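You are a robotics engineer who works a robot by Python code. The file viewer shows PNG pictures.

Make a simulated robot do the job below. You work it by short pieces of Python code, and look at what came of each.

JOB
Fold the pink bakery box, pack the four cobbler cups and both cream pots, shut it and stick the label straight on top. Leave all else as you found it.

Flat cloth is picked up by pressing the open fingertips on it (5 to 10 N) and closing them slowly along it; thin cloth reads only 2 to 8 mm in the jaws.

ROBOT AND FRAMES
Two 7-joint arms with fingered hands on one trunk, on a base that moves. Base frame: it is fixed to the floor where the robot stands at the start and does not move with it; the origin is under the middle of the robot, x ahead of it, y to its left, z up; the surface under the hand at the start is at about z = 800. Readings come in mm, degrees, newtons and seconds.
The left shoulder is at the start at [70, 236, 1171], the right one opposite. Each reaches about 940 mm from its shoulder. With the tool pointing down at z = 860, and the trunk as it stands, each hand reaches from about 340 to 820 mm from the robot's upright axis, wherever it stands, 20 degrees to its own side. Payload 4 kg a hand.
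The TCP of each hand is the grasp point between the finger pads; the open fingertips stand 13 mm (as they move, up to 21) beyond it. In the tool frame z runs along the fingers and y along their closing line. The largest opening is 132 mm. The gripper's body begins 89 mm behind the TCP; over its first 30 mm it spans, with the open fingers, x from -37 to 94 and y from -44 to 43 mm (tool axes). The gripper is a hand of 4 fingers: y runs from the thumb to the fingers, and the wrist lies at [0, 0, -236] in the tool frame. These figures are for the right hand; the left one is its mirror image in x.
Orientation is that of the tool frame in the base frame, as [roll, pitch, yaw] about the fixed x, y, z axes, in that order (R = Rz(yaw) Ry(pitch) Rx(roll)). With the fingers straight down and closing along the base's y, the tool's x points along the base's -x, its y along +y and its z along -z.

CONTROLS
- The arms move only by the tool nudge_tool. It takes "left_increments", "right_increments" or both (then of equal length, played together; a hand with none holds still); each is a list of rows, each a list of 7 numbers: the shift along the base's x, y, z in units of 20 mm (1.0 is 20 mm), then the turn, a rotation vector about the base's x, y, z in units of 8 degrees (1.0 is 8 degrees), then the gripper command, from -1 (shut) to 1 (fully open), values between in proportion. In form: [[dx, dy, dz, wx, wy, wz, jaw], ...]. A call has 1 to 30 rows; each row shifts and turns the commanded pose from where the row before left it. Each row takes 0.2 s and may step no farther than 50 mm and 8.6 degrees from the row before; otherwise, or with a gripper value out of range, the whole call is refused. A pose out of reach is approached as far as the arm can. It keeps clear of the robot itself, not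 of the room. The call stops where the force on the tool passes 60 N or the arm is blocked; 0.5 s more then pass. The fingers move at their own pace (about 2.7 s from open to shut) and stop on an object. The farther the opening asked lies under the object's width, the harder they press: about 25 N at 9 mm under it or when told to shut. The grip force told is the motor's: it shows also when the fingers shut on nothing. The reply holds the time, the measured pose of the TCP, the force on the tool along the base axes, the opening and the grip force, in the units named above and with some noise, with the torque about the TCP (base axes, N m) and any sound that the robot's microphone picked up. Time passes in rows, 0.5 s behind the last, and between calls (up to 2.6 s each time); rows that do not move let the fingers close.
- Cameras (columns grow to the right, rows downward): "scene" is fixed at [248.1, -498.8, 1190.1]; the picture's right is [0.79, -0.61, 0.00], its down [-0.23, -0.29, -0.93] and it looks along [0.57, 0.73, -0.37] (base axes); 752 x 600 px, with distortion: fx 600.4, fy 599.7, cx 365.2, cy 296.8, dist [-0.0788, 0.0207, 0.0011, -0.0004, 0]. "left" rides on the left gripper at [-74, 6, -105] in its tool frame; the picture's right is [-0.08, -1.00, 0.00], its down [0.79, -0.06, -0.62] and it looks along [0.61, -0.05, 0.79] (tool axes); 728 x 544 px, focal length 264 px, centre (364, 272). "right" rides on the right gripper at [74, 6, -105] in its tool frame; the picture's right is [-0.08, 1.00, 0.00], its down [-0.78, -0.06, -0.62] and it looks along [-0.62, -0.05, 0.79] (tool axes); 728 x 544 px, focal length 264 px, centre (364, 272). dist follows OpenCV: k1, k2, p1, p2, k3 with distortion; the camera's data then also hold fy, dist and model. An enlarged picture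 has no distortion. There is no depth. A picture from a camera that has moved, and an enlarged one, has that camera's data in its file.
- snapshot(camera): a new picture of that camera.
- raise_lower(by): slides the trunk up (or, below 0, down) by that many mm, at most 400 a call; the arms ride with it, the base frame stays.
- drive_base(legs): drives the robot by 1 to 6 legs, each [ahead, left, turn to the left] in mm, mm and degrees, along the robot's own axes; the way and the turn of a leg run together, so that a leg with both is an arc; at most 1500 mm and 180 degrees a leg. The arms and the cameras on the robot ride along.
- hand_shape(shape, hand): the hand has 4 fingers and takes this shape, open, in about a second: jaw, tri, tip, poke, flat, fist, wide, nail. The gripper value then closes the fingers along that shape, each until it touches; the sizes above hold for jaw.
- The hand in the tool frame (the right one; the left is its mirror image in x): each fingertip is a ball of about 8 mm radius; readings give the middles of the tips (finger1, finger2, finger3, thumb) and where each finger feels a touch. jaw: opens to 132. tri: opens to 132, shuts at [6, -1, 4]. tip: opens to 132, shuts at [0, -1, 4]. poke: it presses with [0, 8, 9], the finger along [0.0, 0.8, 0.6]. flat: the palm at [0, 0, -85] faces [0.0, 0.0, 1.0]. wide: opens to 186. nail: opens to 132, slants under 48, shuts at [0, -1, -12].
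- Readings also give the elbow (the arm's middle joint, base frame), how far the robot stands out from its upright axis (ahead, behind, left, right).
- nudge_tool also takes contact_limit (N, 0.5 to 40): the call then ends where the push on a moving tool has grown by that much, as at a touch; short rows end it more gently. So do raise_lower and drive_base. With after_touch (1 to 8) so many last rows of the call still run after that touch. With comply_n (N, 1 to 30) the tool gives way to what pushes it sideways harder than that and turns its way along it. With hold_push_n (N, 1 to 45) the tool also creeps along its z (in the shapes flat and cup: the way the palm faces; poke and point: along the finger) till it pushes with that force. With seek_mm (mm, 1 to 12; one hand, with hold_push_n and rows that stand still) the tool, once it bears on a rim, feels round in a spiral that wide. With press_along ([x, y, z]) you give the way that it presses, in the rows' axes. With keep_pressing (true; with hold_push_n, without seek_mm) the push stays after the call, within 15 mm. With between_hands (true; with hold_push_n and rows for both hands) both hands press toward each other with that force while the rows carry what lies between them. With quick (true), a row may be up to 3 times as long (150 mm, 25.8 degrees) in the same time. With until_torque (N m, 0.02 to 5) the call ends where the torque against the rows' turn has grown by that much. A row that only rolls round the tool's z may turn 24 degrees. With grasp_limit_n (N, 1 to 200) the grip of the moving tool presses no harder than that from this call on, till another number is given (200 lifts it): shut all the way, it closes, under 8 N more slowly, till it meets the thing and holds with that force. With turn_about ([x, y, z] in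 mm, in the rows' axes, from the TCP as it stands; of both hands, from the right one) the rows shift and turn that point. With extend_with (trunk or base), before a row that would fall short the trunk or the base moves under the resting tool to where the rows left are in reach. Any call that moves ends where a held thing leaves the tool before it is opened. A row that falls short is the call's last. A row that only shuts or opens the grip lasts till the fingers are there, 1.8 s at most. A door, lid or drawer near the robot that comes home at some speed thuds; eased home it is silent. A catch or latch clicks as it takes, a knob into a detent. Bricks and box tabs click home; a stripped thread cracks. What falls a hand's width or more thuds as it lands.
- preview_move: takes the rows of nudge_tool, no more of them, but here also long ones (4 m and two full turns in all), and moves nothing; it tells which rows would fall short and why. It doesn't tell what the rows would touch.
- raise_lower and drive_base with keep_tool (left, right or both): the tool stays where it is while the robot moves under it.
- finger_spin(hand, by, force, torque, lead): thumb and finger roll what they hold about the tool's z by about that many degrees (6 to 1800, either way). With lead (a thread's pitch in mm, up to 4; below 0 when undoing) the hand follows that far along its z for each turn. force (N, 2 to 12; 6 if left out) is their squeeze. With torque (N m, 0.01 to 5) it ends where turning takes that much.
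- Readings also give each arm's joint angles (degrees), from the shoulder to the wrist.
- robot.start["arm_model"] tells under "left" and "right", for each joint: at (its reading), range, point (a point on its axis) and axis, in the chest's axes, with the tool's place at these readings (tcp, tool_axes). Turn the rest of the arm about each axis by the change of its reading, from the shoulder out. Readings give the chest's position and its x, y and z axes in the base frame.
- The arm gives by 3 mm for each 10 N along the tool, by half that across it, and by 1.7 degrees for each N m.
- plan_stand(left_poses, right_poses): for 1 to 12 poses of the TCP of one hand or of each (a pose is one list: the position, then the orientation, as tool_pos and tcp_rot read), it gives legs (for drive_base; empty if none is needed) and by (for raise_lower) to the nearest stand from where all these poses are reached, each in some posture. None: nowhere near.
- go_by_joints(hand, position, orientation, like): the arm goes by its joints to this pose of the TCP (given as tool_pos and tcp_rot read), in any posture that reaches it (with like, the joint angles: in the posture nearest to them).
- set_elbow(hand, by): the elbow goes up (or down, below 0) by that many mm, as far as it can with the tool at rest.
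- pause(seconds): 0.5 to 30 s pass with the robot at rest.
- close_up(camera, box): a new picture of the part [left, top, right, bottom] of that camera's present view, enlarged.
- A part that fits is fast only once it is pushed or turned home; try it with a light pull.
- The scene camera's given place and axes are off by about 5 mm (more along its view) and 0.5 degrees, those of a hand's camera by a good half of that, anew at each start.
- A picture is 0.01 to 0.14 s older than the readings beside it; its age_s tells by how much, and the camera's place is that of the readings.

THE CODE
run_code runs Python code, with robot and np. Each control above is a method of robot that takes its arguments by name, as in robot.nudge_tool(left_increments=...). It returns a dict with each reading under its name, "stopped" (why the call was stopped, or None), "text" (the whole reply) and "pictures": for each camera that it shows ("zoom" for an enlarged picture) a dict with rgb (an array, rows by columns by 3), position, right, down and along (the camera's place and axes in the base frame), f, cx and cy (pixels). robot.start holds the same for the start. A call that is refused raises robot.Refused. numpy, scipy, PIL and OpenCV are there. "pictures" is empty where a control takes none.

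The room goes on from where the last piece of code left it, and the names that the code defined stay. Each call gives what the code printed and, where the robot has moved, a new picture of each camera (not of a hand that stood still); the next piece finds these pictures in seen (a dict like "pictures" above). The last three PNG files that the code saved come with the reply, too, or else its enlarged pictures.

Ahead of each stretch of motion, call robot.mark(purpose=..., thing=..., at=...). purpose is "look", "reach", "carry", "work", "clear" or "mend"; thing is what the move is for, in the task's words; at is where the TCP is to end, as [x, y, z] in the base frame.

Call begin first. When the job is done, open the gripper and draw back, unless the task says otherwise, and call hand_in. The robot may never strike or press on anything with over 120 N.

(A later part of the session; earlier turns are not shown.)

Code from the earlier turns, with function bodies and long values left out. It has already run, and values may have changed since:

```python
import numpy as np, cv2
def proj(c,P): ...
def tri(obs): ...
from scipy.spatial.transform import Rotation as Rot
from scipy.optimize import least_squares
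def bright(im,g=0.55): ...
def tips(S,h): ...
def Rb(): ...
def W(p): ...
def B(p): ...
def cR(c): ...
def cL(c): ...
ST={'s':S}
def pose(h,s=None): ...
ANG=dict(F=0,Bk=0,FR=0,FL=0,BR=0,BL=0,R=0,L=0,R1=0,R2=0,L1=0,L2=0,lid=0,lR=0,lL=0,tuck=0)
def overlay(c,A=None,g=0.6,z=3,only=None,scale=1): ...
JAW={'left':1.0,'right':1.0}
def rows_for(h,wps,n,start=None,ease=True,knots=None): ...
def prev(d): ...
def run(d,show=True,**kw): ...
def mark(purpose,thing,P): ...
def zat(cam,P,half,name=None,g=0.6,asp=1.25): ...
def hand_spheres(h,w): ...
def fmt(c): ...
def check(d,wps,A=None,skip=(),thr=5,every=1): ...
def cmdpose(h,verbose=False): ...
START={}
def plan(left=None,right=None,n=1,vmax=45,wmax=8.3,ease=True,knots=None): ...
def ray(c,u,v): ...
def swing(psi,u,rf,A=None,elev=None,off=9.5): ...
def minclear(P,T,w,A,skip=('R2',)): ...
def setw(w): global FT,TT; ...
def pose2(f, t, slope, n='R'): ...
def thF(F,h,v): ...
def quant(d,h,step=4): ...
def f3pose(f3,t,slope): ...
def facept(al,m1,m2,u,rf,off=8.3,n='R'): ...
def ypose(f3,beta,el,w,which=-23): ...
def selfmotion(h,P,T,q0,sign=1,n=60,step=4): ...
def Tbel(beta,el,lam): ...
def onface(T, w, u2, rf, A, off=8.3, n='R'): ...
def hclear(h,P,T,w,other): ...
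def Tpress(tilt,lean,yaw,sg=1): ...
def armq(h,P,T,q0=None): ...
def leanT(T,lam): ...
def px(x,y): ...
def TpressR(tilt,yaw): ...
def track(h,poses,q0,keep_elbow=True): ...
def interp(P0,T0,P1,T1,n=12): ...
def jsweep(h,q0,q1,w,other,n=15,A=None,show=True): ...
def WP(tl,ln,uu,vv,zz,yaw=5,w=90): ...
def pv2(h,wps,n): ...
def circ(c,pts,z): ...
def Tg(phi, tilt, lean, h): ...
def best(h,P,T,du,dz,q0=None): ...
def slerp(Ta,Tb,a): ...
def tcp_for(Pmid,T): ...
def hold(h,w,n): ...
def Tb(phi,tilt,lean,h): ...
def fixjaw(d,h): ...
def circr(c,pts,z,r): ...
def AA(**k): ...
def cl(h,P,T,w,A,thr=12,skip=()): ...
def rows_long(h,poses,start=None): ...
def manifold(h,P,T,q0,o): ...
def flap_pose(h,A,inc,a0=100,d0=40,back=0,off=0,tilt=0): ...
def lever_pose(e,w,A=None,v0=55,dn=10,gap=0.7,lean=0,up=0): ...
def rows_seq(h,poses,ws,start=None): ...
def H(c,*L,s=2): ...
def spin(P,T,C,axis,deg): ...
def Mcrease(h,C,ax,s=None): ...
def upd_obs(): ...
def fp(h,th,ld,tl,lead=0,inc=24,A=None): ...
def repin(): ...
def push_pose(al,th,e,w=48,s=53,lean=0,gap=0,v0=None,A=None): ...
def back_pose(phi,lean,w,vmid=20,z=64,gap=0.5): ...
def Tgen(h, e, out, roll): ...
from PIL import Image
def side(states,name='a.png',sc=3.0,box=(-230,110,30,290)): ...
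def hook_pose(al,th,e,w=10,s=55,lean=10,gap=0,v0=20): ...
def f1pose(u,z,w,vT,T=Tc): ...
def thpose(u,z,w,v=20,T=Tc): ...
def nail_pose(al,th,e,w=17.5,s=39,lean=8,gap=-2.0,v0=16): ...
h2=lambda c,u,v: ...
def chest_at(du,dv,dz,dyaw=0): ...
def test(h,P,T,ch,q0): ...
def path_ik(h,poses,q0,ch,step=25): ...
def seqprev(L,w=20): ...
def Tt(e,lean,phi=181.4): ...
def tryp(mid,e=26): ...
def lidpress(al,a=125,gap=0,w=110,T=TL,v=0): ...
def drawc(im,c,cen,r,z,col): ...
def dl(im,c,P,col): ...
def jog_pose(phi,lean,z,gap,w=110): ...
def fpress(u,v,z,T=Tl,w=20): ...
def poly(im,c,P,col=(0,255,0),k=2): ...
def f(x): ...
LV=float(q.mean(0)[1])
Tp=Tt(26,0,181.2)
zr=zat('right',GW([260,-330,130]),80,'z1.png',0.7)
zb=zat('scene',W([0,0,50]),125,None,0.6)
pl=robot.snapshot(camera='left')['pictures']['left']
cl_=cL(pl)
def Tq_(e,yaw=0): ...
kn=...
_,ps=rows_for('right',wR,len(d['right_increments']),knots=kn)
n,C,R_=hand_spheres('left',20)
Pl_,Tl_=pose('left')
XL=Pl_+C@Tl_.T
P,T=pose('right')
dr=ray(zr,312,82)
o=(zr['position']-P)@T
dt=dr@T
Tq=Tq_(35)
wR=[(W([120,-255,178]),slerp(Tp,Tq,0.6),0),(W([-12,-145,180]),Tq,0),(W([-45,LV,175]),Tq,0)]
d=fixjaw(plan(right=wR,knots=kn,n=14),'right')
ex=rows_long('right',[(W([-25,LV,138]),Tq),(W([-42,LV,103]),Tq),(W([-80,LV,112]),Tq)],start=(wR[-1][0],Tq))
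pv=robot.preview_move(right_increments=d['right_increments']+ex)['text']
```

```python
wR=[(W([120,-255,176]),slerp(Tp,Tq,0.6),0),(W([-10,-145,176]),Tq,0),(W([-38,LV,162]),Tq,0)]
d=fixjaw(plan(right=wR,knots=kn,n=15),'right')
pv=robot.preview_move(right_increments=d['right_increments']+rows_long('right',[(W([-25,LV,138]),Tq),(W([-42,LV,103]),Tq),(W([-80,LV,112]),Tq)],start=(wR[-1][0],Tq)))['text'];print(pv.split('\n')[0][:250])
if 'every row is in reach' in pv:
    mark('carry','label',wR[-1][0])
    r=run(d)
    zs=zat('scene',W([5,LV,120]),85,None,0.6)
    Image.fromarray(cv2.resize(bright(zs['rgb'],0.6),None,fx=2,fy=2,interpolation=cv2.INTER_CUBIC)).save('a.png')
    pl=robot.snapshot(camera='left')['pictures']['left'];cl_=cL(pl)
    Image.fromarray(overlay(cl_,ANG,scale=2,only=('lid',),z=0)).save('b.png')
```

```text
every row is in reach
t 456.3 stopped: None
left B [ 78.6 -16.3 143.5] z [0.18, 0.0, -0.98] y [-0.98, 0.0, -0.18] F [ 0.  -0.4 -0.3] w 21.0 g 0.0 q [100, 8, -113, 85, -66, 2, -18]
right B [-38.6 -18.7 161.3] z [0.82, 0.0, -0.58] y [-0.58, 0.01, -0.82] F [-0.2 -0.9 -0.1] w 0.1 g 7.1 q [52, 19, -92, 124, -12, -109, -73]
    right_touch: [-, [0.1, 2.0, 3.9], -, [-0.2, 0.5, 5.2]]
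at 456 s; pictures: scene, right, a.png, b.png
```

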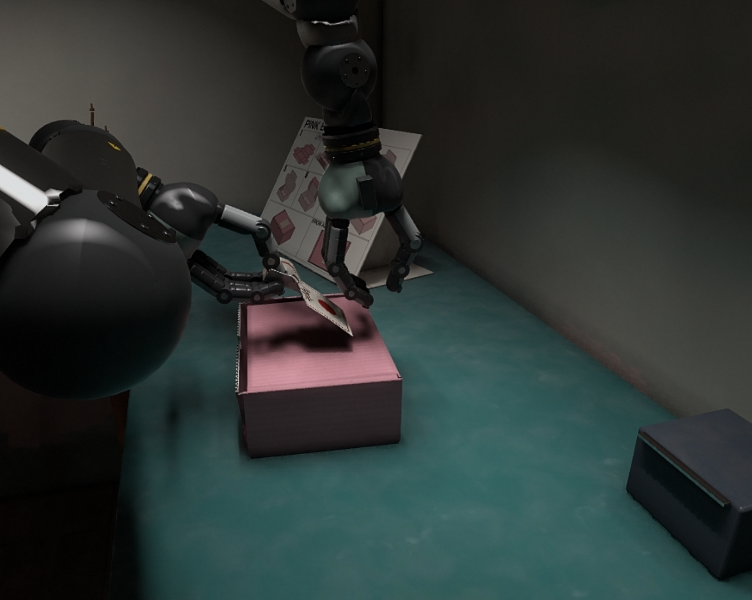

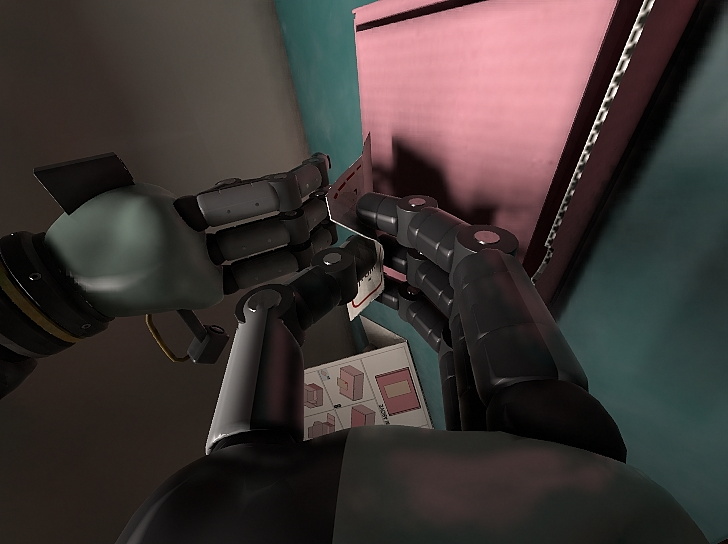

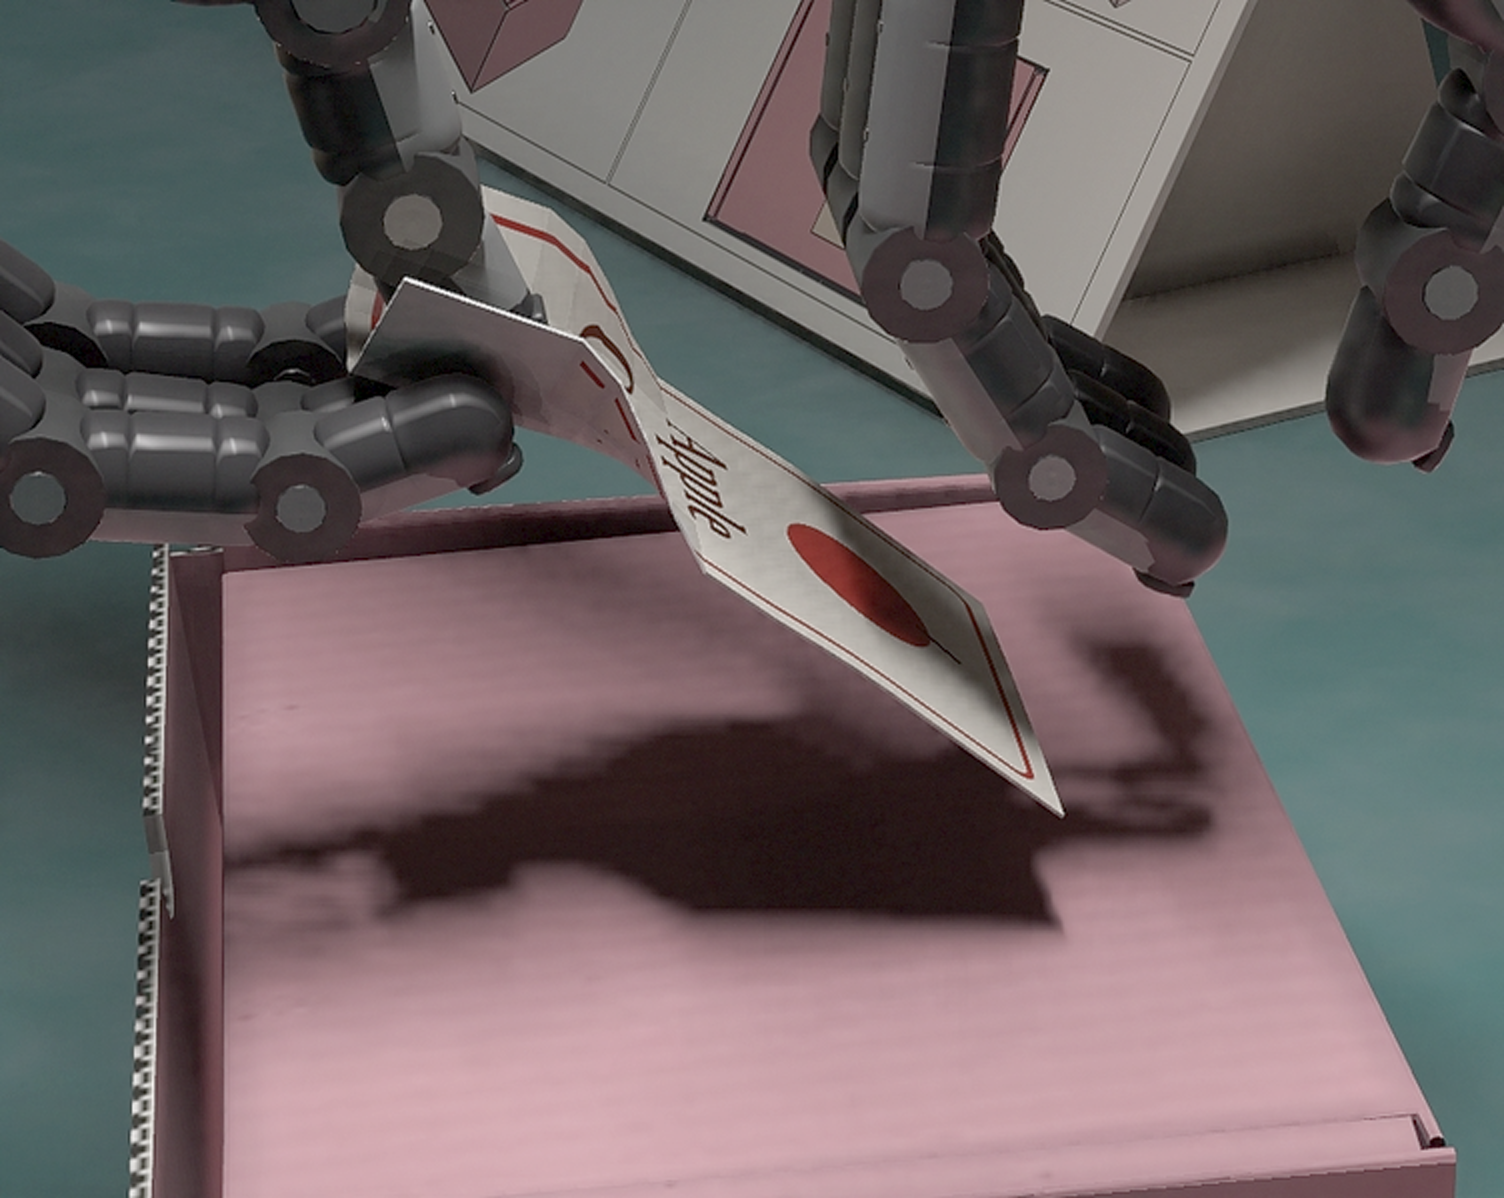

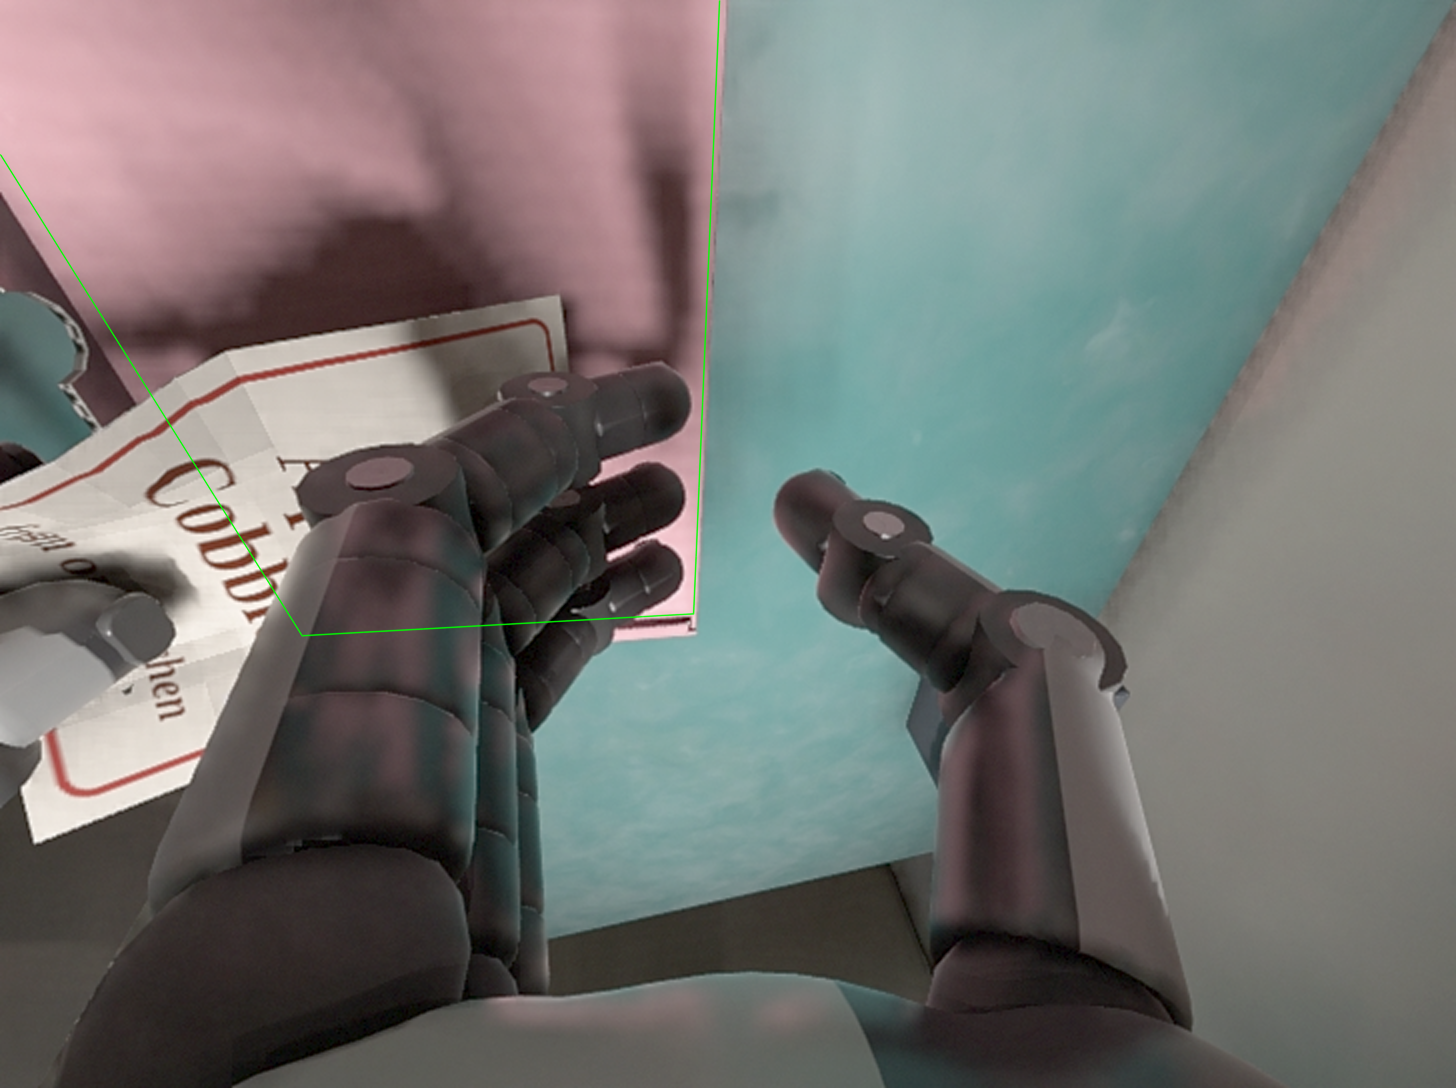

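```python
pR=robot.snapshot(camera='right')['pictures']['right'];cr=cR(pR)
so={'BR':(1064,815),'BL':(983,604),'MR':(705,571),'ML':(662,379)};lo={'BL':(560,296),'ML':(228,352)}
for k in lo: p,e=tri([h2(zs,*so[k]),h2(cl_,*lo[k])]);print(k,B(p).round(1),e)
p,e=tri([h2(zs,*so['BR']),(cr,370,131)]);print('BR',B(p).round(1),e)
def corners(x):
    R=Rb()@Rot.from_euler('ZYX',x[3:6],degrees=True).as_matrix();Lp=x[6]
    return {k:W(x[:3])+R@np.array(v) for k,v in dict(BR=(0,-37.5,0),BL=(0,37.5,0),MR=(-Lp,-37.5,0),ML=(-Lp,37.5,0)).items()}
def f(x):
    c=corners(x);r_=[]
    for k,uv in so.items(): r_+=list((proj(zs,c[k])[0]*2+.5-uv)/7)
    for k,uv in lo.items(): r_+=list((proj(cl_,c[k])[0]*2+.5-uv)/3.2*0.5)
    r_+=list((proj(cl_,c['BL']*0.75+c['BR']*0.25)[0]*2+.5-(568,378))[:1]/3.2*0.3)
    r_+=list((proj(cr,c['BR'])[0]-(370,131))/1.3*0.3)
    return np.array(r_)
s_=least_squares(f,[45,-20,100,0,35,0,60]);print(s_.x.round(1),s_.fun.round(1));XP=s_.x
print({k:B(v).round(1) for k,v in corners(XP).items()})
s2=least_squares(lambda x:np.r_[f(x)[:8],(x[1]-XP[1])*0.3],XP);print('scene only',s2.x.round(1),s2.fun.round(1))
print(B(tips(ST['s'],'right')).round(1),B(tips(ST['s'],'left')).round(1),B(cmdpose('right')[0]),B(cmdpose('left')[0]))
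```

```text
BL [ 42.2  19.  100.6] [np.float64(0.9), np.float64(0.9)]
ML [ -5.9  18.7 141.4] [np.float64(1.8), np.float64(1.8)]
BR [ 42.8 -58.1 100.9] [np.float64(0.2), np.float64(0.2)]
[ 42.8 -18.  100.1   1.   40.    0.5  63.6] [ 0.  -0.  -0.7 -0.1 -0.4 -0.3 -1.9 -0.7  0.7 -0.3  2.   0.2  0.6  0.2  0.9]
{'BR': array([ 43.2, -55.5,  99.9]), 'BL': array([ 42.4,  19.5, 100.4]), 'MR': array([ -5.5, -56.3, 140.8]), 'ML': array([ -6.3,  18.6, 141.3])}
scene only [ 43.2 -18.  100.1  -0.1  39.9   0.2  62.4] [-0.2 -0.1  0.2  0.1  0.2  0.1 -0.2 -0.1 -0. ]
[[-37.3 -41.1 156.9]
 [-37.6 -19.1 152.1]
 [-36.3   3.9 157.8]
 [-32.5 -19.2 165.1]] [[ 62.1   7.1 135.9]
 [ 62.  -16.1 134.8]
 [ 62.6 -39.3 135. ]
 [ 98.7 -16.5 144.1]] [-38.  -20.7 161.8] [ 78.1 -16.2 144.8]
at 456 s; pictures: scene
```

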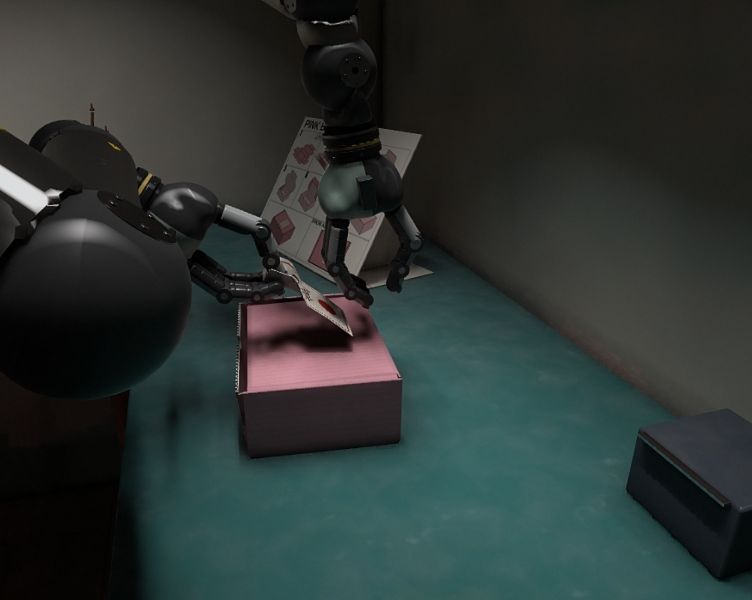

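```python
pR_,TR_=cmdpose('right');pL,TL=cmdpose('left')
b=B(pR_);vv=b[1]-1.3
pts_=[(-31,154),(-25,146),(-22.5,141),(-25.5,134),(-29.5,125),(-33,116),(-35,109),(-35.5,105.5)]
LR=[(W([u,b[1]+(vv-b[1])*min(1,(i+1)/2),z]),TR_) for i,(u,z) in enumerate(pts_)]
Tl2=Tb(180,-6,0,'left')
Pl2=fpress(37,LV,93,Tl2)
LLs=[]
for a,(du,dz) in zip((0,0,0.05,0.2,0.42,0.68,0.9,1.0),[(0,0)]*8):
    P=pL+(Pl2-pL)*a;P=P+Rb()@np.r_[10*np.sin(np.pi*a),0,0];LLs.append((P,slerp(TL,Tl2,a)))
for (P,T),(P2,T2) in zip(LR,LLs):
    e_=B(P)+[3,0,-2.5]
    n,C,R_=hand_spheres('left',20);X=B(P2+C@T2.T);seg=np.linspace([58.5,0,80.4],[e_[0],0,e_[2]],20)
    dl_=(np.hypot(X[:,None,0]-seg[:,0],X[:,None,2]-seg[:,2]).min(1)-R_).min()
    print(B(P).round(0),'dist to far edge %.1f'%np.hypot(e_[0]-58.5,e_[2]-80.4),cl('right',P,T,0,ANG,thr=8),hclear('right',P,T,0,('left',P2,T2,20)),'left to label chord %.0f'%dl_)
d={'right_increments':rows_seq('right',LR,[0]*8),'left_increments':rows_seq('left',LLs,[20]*8)};fixjaw(d,'left');fixjaw(d,'right');prev(d)
Pn=LR[-1][0]
for nm,L in {'back':[(Pn+Rb()@np.r_[-15,0,3],TR_),(Pn+Rb()@np.r_[-40,0,10],TR_)],
             'back+out':[(Pn+Rb()@np.r_[-15,0,3],TR_),(Pn+Rb()@np.r_[-40,-10,12],Tb(180,-52,4,'right')),(Pn+Rb()@np.r_[-60,-150,70],Tb(180,-45,12,'right'))]}.items():
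    print(nm,robot.preview_move(right_increments=d['right_increments']+rows_long('right',L,start=LR[-1]))['text'].split('\n')[0][:250])
```

```text
[-31. -21. 154.] dist to far edge 112.0 {} (np.float64(31.1), 'thdist', 'f2prox') left to label chord 37
[-25. -22. 146.] dist to far edge 102.3 {} (np.float64(25.7), 'thmid', 'f2prox') left to label chord 38
[-23. -22. 141.] dist to far edge 97.3 {} (np.float64(24.2), 'thmid', 'f2prox') left to label chord 37
[-25. -22. 134.] dist to far edge 95.8 {} (np.float64(28.6), 'thmid', 'f2prox') left to label chord 35
[-30. -22. 125.] dist to far edge 94.9 {} (np.float64(32.0), 'thmid', 'f2prox') left to label chord 30
[-33. -22. 116.] dist to far edge 94.5 {} (np.float64(29.0), 'thmid', 'f2prox') left to label chord 21
[-35. -22. 109.] dist to far edge 94.2 {} (np.float64(21.2), 'thmid', 'f2prox') left to label chord 12
[-35. -22. 106.] dist to far edge 93.8 {'F': (5.8, 'f1mid'), 'lid': (5.9, 'f1dist')} (np.float64(16.6), 'thmid', 'f2prox') left to label chord 8
8 rows: every row is in reach
left fingertips at the last pose, as now bent (base frame): [[626.0, 44.0, 902.0], [616.0, 23.0, 902.0], [605.0, 3.0, 902.0], [648.0, 7.0, 908.0]]
right fingertips at the last pose, as now bent (base frame): [[541.0, 34.0, 902.0], [551.0, 55.0, 896.0], [562.0, 75.0, 902.0], [555.0, 53.0, 909.0]]
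back every row is in reach
back+out right hand would fall short: row 11 (row 11: joint 4 at its end (1 is at the shoulder); short by 58.0 mm and 4.0 degrees; the last pose is in reach with the trunk moved by 100.0 mm; with extend_with the robot looks for a place from which the rows are
at 456 s; pictures: scene
```

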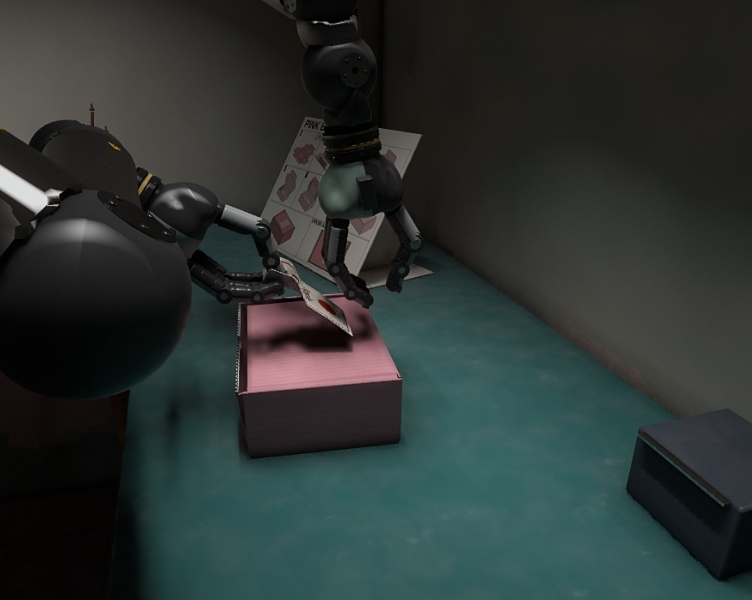

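```python
mark('carry','label',LR[-1][0])
r=run(d)
zs=zat('scene',W([5,LV,100]),80,None,0.6)
im=cv2.resize(bright(zs['rgb'],0.6),None,fx=2,fy=2,interpolation=cv2.INTER_CUBIC).copy()
TG=[[58.5,LV-37.5,80.8],[58.5,LV+37.5,80.8],[-55,LV+37.5,77.9],[-55,LV-37.5,77.9]]
poly(im,zs,W(np.array(TG)));Image.fromarray(im).save('a.png')
```

```text
t 458.3 stopped: None
left B [ 54.8 -20.6 107.1] z [0.11, 0.0, -0.99] y [-0.99, -0.0, -0.11] F [0.8 0.5 1. ] w 21.0 g 0.1 q [97, 7, -114, 84, -66, 3, -17]
right B [-35.1 -21.8 107.6] z [0.82, -0.0, -0.58] y [-0.58, 0.0, -0.82] F [-0.1 -0.6  0.1] w 0.1 g 7.2 q [54, 19, -101, 118, -14, -104, -63]
    right_touch: [-, [-0.9, 1.7, 4.0], -, [-0.1, 1.5, 4.4]]
at 458 s; pictures: scene, right, left, a.png
```

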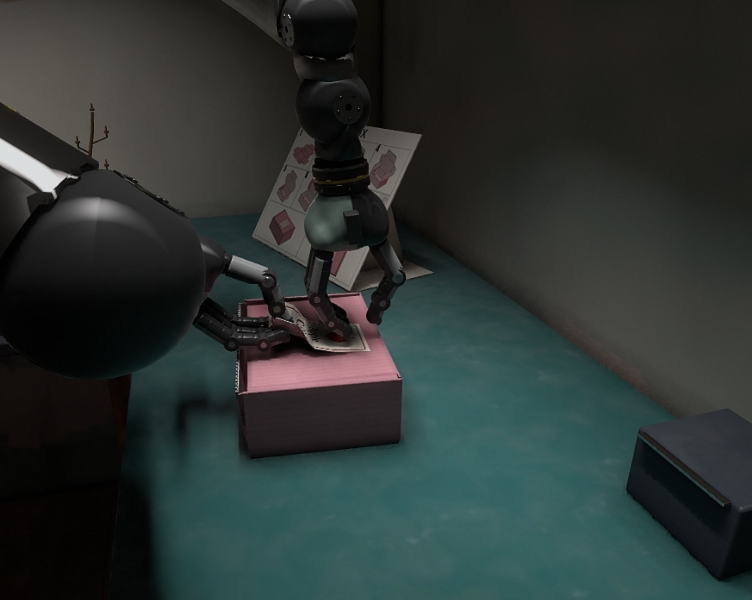

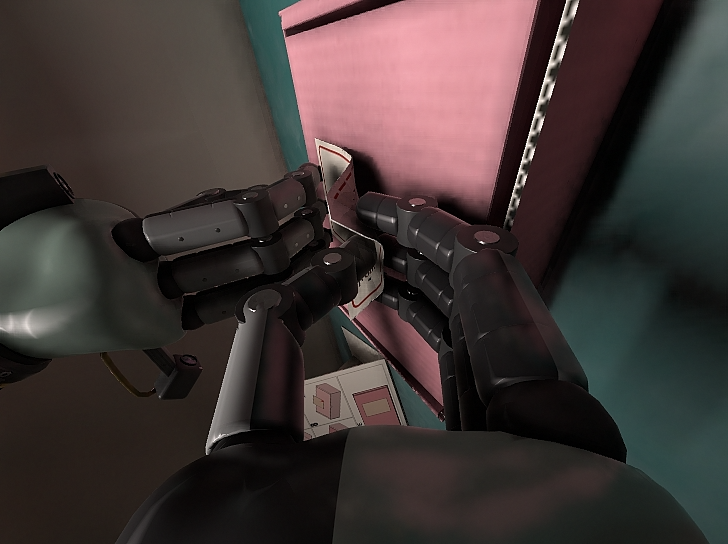

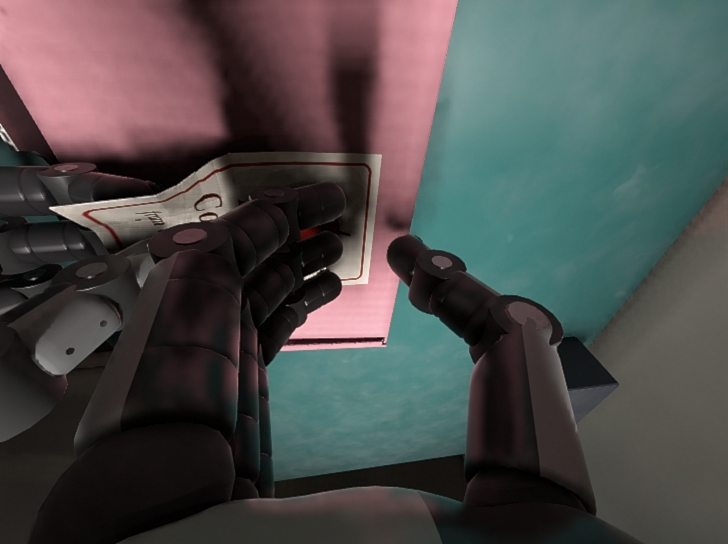

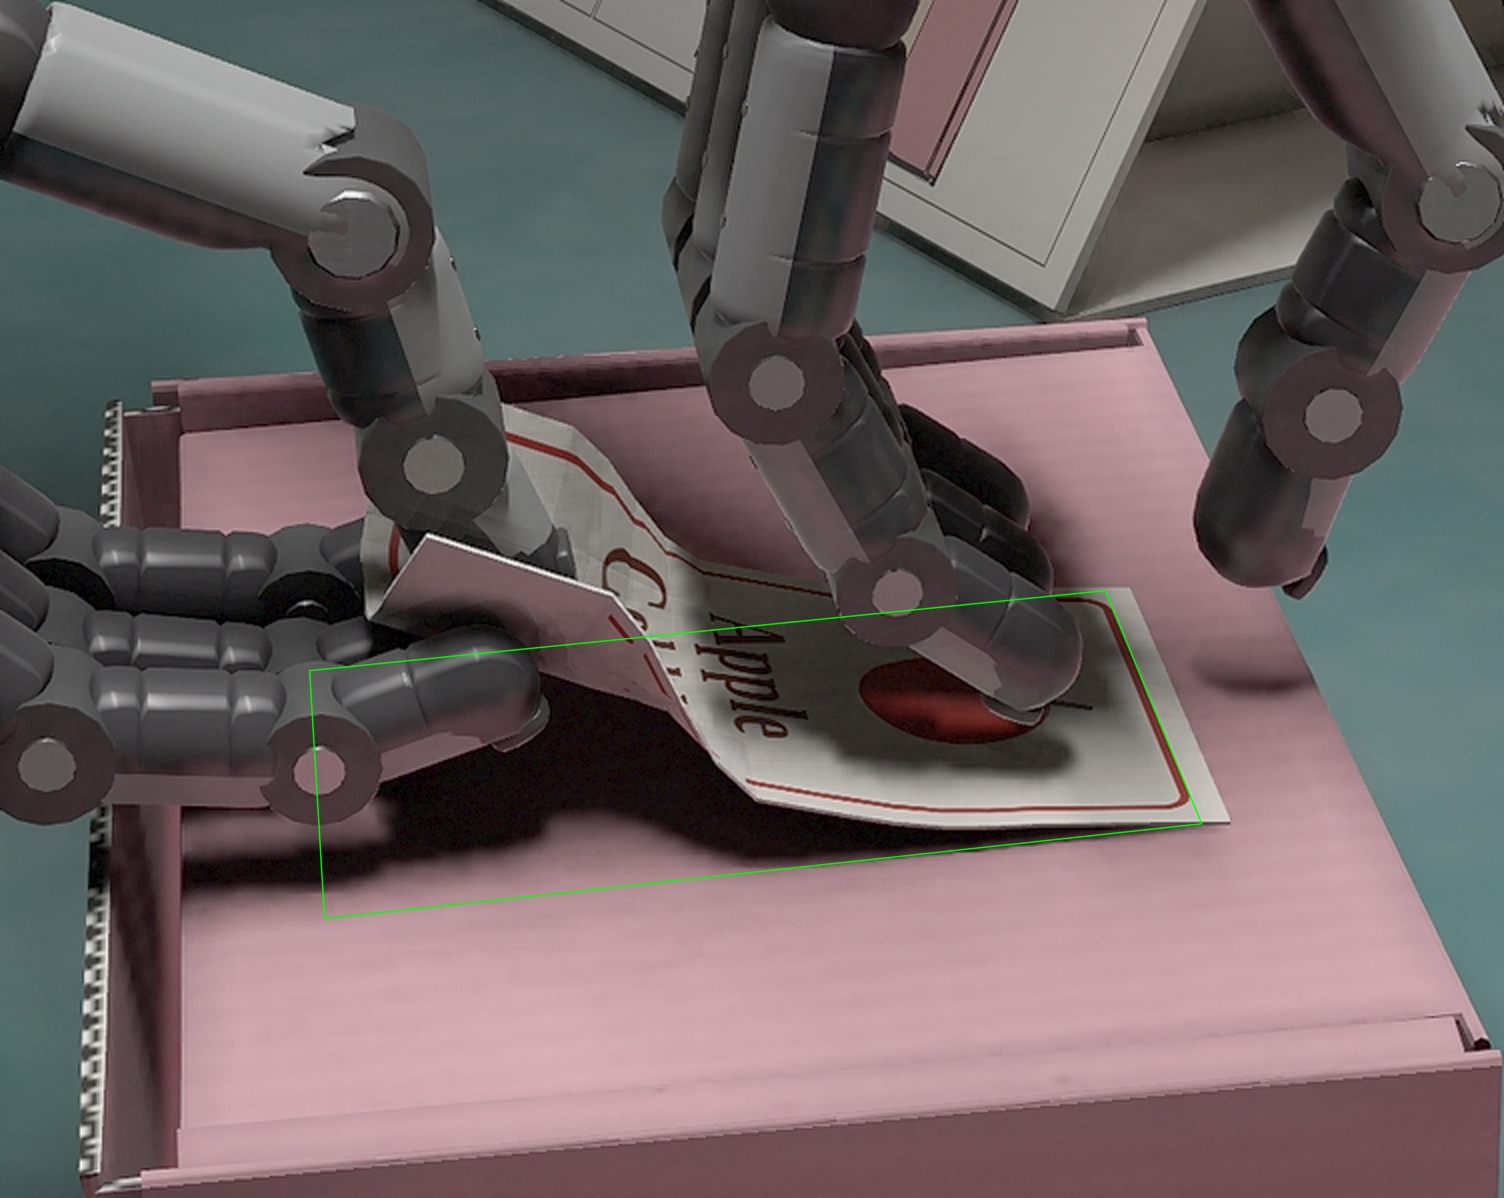

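```python
pL,TL=cmdpose('left')
L=[(pL+Rb()@np.r_[du,0,-dz],TL) for du,dz in((2,5),(4,9),(5,12),(5,14),(5,16))]
d=fixjaw({'left_increments':rows_seq('left',L,[20]*len(L))},'left')
mark('work','label',L[2][0])
r=run(d,contact_limit=3)
r=run({'left_increments':[[0,0,0,0,0,0,JAW['left']]]*3},hold_push_n=7,press_along=[0,0,-1],keep_pressing=True)
print(r['text'][:600])
def labview(c=(5,LV,95),half=80):
    global zs
    zs=zat('scene',W(list(c)),half,None,0.6)
    im=cv2.resize(bright(zs['rgb'],0.6),None,fx=2,fy=2,interpolation=cv2.INTER_CUBIC).copy()
    poly(im,zs,W(np.array(TG)));Image.fromarray(im).save('a.png')
labview()
```

```text
t 459.8 stopped: stopped in row 5 (left hand): the force on the tool changed by as much as was asked; the commanded pose now lies on the row's line, as far along as the tool got
left B [ 60.  -18.7  97.2] z [0.11, 0.0, -0.99] y [-0.99, -0.0, -0.11] F [ 0.4 -0.3 -1.1] w 21.0 g 0.0 q [96, 7, -114, 83, -65, 2, -18]
right B [-35.  -21.9 107.6] z [0.82, 0.0, -0.58] y [-0.58, 0.0, -0.82] F [ 0.2  0.7 -1.9] w 0.1 g 6.7 q [54, 19, -101, 118, -14, -104, -63]
    right_touch: [-, [0.4, 1.6, 5.0], -, [0.4, 2.1, 4.6]]
t 460.8 stopped: None
left B [ 59.6 -18.7  96.8] z [0.1, 0.0, -0.99] y [-0.99, -0.0, -0.1] F [-1.1  2.7  7.3] w 21.0 g 0.0 q [96, 7, -114, 82, -65, 3, -18]
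right B [-35.2 -22.  107.6] z [0.82, 0.0, -0.57] y [-0.57, 0.0, -0.82] F [0.6 0.6 0.1] w 0.1 g 6.6 q [54, 19, -101, 118, -14, -104, -63]
    left_touch: [[-23.8, 16.2, 14.1], [0.1, 16.0, 14.2], [22.4, 16.0, 13.4], -]
    right_touch: [-, [-0.8, 2.0, 4.1], -, [0.0, 1.1, 5.5]]
clock: 460.8
left_tool_pos: [636.1, 15.0, 896.8]
left_tcp_rot: [-174.0, 0.0, -116.9]
left_wrist_force: [0.2, 2.9, 7.3]
left_mean force: [-0.64, 0.97, 5.41]
left_still pressing with: 7
left_torque: [0.06, 0.12, -0.03]
left_gripper_width: 21.0
left_gripper_force: 0.0
left_shape: jaw
left_fingertips: [[-22.6, 17.4, 5.1], [0.5, 16.9, 5.9], [23.4, 17.2, 4.7], [0.1, -19.8, 3.0]]
left_touch: [[-23.8, 16.2, 14.1], [0.1, 16.0, 14.2], [22.4, 16.0, 13.4], -]
left_joint angles: [95.5, 6.7, -114.5, 82.4, -65.0, 2.6, -18.5]
left_elbow: [591.7, 293.3, 1313.2]
right_tool_pos: [550.1, 55.2, 907.6]
right_tcp_ro
at 461 s; pictures: scene, left, a.png
```

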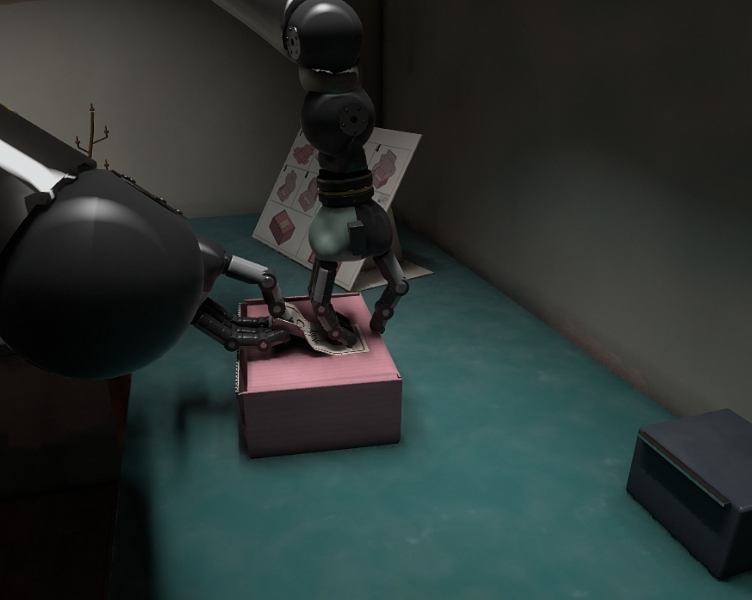

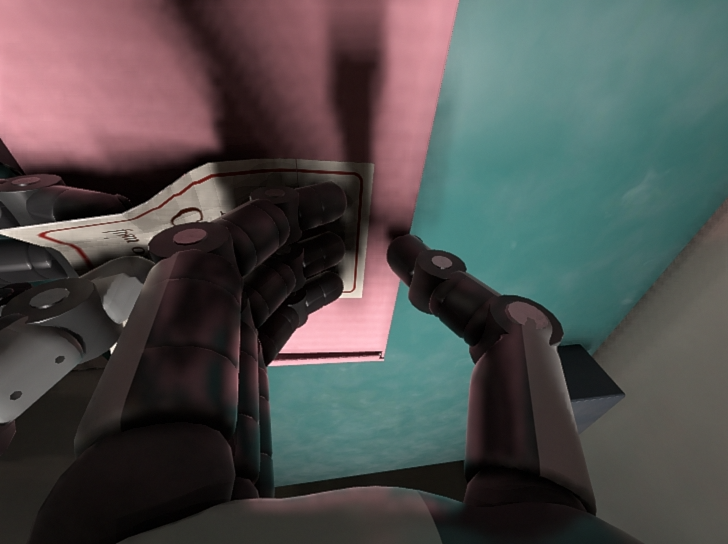

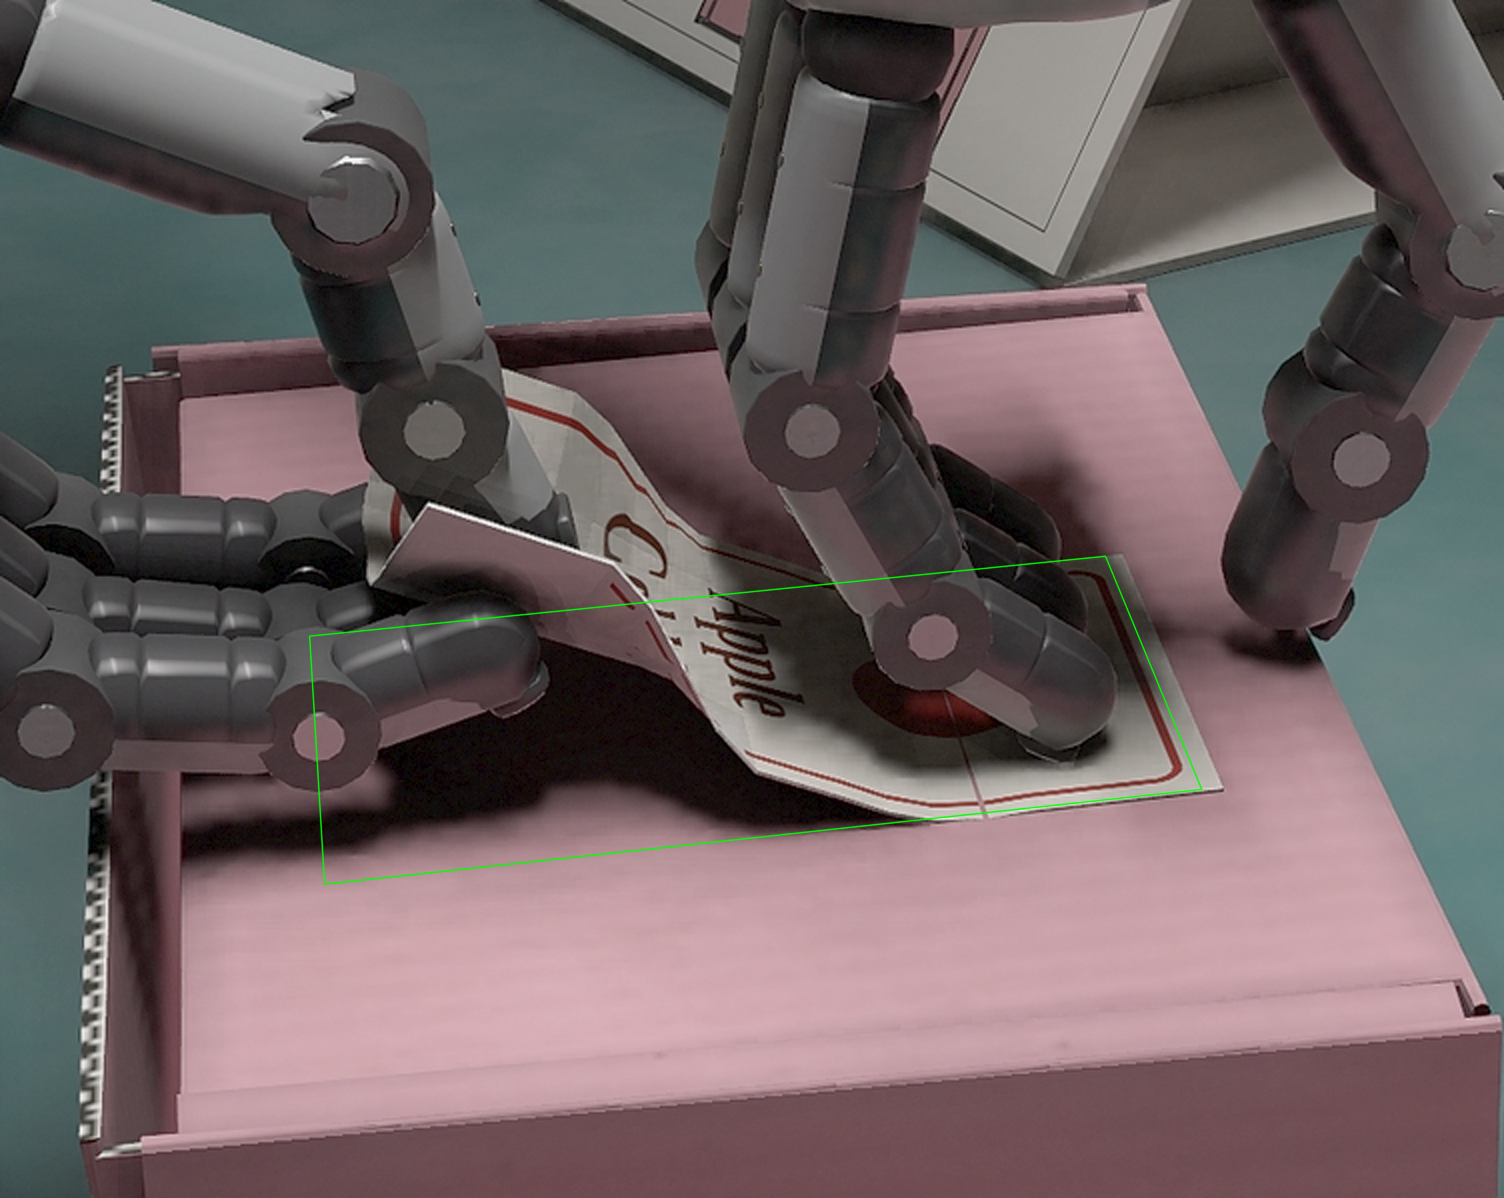

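```python
pR_,TR_=cmdpose('right')
def tryR(wR,kn,n=12):
    d=quant(plan(right=wR,knots=kn,n=n),'right');t=robot.preview_move(**d)['text'].split('\n')[0][:220];return d,t
a1=(pR_+Rb()@np.r_[-3,0,3],TR_,16);a2=(pR_+Rb()@np.r_[-32,-2,7],TR_,22)
for nm,tail in {'1':[(W([-78,-110,125]),Tb(180,-50,10,'right'),45),(W([-45,-260,190]),Tb(180,-40,12,'right'),80)],
                '2':[(W([-72,-110,125]),Tb(180,-48,14,'right'),45),(W([-30,-280,200]),Tb(180,-35,15,'right'),80)],
                '3':[(W([-70,-110,120]),Tb(180,-55,6,'right'),45),(W([0,-280,180]),Tb(180,-45,8,'right'),80)]}.items():
    wR=[a1,a2]+tail;kn=[2.2,2.5,3.2,5.5];d,t=tryR(wR,kn,14);print(nm,len(d['right_increments']),t)
    START['right']=cmdpose('right');_,ps=rows_for('right',wR,len(d['right_increments']),knots=kn)
    print(armq('right',*wR[-1][:2])[1])
check(d,{'right':wR,'knots':kn},A=ANG,thr=5)
```

```text
1 14 right hand would fall short: row 10, 11, 12, 13, 14 (row 10: joint 4 at its end (1 is at the shoulder); short by 9.0 mm and 1.0 degrees; the last pose is in reach with the trunk moved by 50.0 mm; with extend_with the rob
q [  39   52  -85  144   84  -94 -172] err 32 7 margin 0 elbow G [-306. -530.  311.] wrist G [-280. -249.  306.]
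2 14 right hand would fall short: row 11, 12, 13, 14 (row 11: joint 4, 5 at its end (1 is at the shoulder); short by 38.0 mm and 3.0 degrees; another posture of the arm reaches the last pose; with extend_with the robot looks 
q [  43   52  -81  144   84 -105 -172] err 38 11 margin 0 elbow G [-295. -531.  323.] wrist G [-259. -252.  329.]
3 14 every row is in reach
q [ -10  -23   19  142  -34  -83 -172] err 11 3 margin 0 elbow G [-486. -150.  169.] wrist G [-274. -286.  294.]
0 {'right': {'lid': (5.0, 'f1dist'), 'hand': (-0.7, 'thdist')}}
1 {'right': {'F': (4.4, 'f1mid'), 'lid': (3.9, 'f1dist'), 'hand': (-2.0, 'thdist')}}
2 {'right': {'lid': (4.3, 'f1dist'), 'hand': (-1.1, 'thtip')}}
3 {'right': {'F': (4.4, 'f1dist')}}
5 {'right': {'F': (4.8, 'f1dist')}}
6 {'right': {'F': (2.6, 'f1tip')}}
7 {'right': {'F': (4.7, 'f2tip'), 'R': (2.4, 'f1tip'), 'R1': (3.6, 'f1tip')}}
at 461 s; pictures: scene
```

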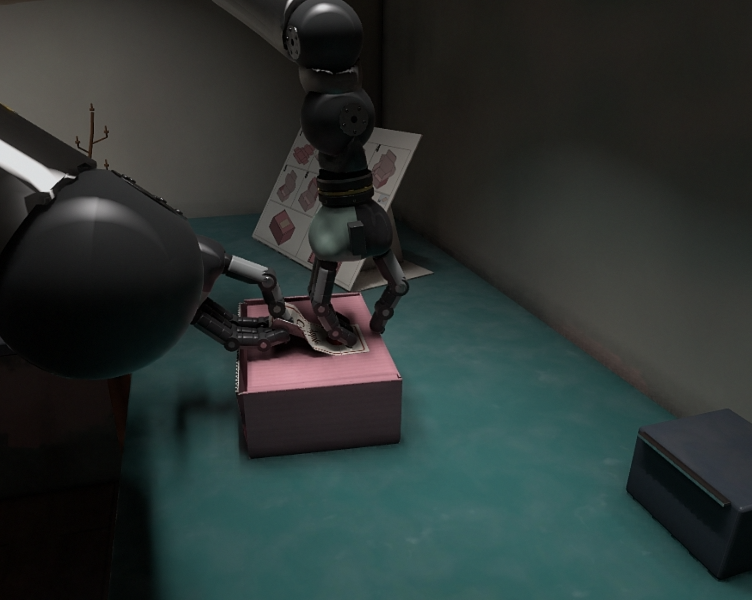

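```python
L=[(pR_+Rb()@np.r_[du,dv,dz],TR_) for du,dv,dz in((0,0,1.5),(-2,0,4),(-9,0,6),(-20,0,8),(-30,-1,10),(-36,-2,12))]
d={'right_increments':rows_seq('right',L,[16,16,16,16,22,22])};prev(d)
for (P,T),w in zip(L,[8,16,16,16,22,22]): print(cl('right',P,T,w,ANG,thr=7),hclear('right',P,T,w,('left',*pose('left'),21)))
mark('clear','label',L[-1][0])
r=run(d)
labview((-10,LV,95),85)
```

```text
6 rows: every row is in reach
right fingertips at the last pose, as now bent (base frame): [[508.0, 49.0, 913.0], [517.0, 70.0, 908.0], [529.0, 90.0, 914.0], [522.0, 67.0, 921.0]]
{'F': (5.4, 'f1mid'), 'lid': (4.8, 'f1dist')} (np.float64(18.0), 'thdist', 'f2prox')
{'F': (5.9, 'f1mid'), 'lid': (5.1, 'f1dist')} (np.float64(17.2), 'thtip', 'f2prox')
{'F': (6.8, 'f1mid')} (np.float64(23.3), 'thtip', 'f2prox')
{} (np.float64(33.7), 'thtip', 'f2prox')
{} (np.float64(41.4), 'thtip', 'f2prox')
{} (np.float64(47.4), 'thtip', 'f2prox')
t 463.2 stopped: None
left B [ 58.3 -19.6  96.9] z [0.1, 0.0, -0.99] y [-0.99, -0.0, -0.1] F [-2.9  0.8  6.8] w 20.1 g 0.1 q [96, 7, -114, 82, -65, 3, -18]
right B [-71.7 -23.4 119. ] z [0.82, 0.0, -0.57] y [-0.57, 0.0, -0.82] F [-0.2  0.2  0.9] w 21.9 g 0.0 q [53, 18, -101, 122, -14, -110, -62]
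    left_touch: [[-21.1, 17.6, 15.0], [1.2, 16.6, 15.0], [22.8, 17.0, 15.1], -]
    right_touch: [-, [0.2, 14.0, 3.8], -, -]
at 463 s; pictures: scene, right, a.png
```

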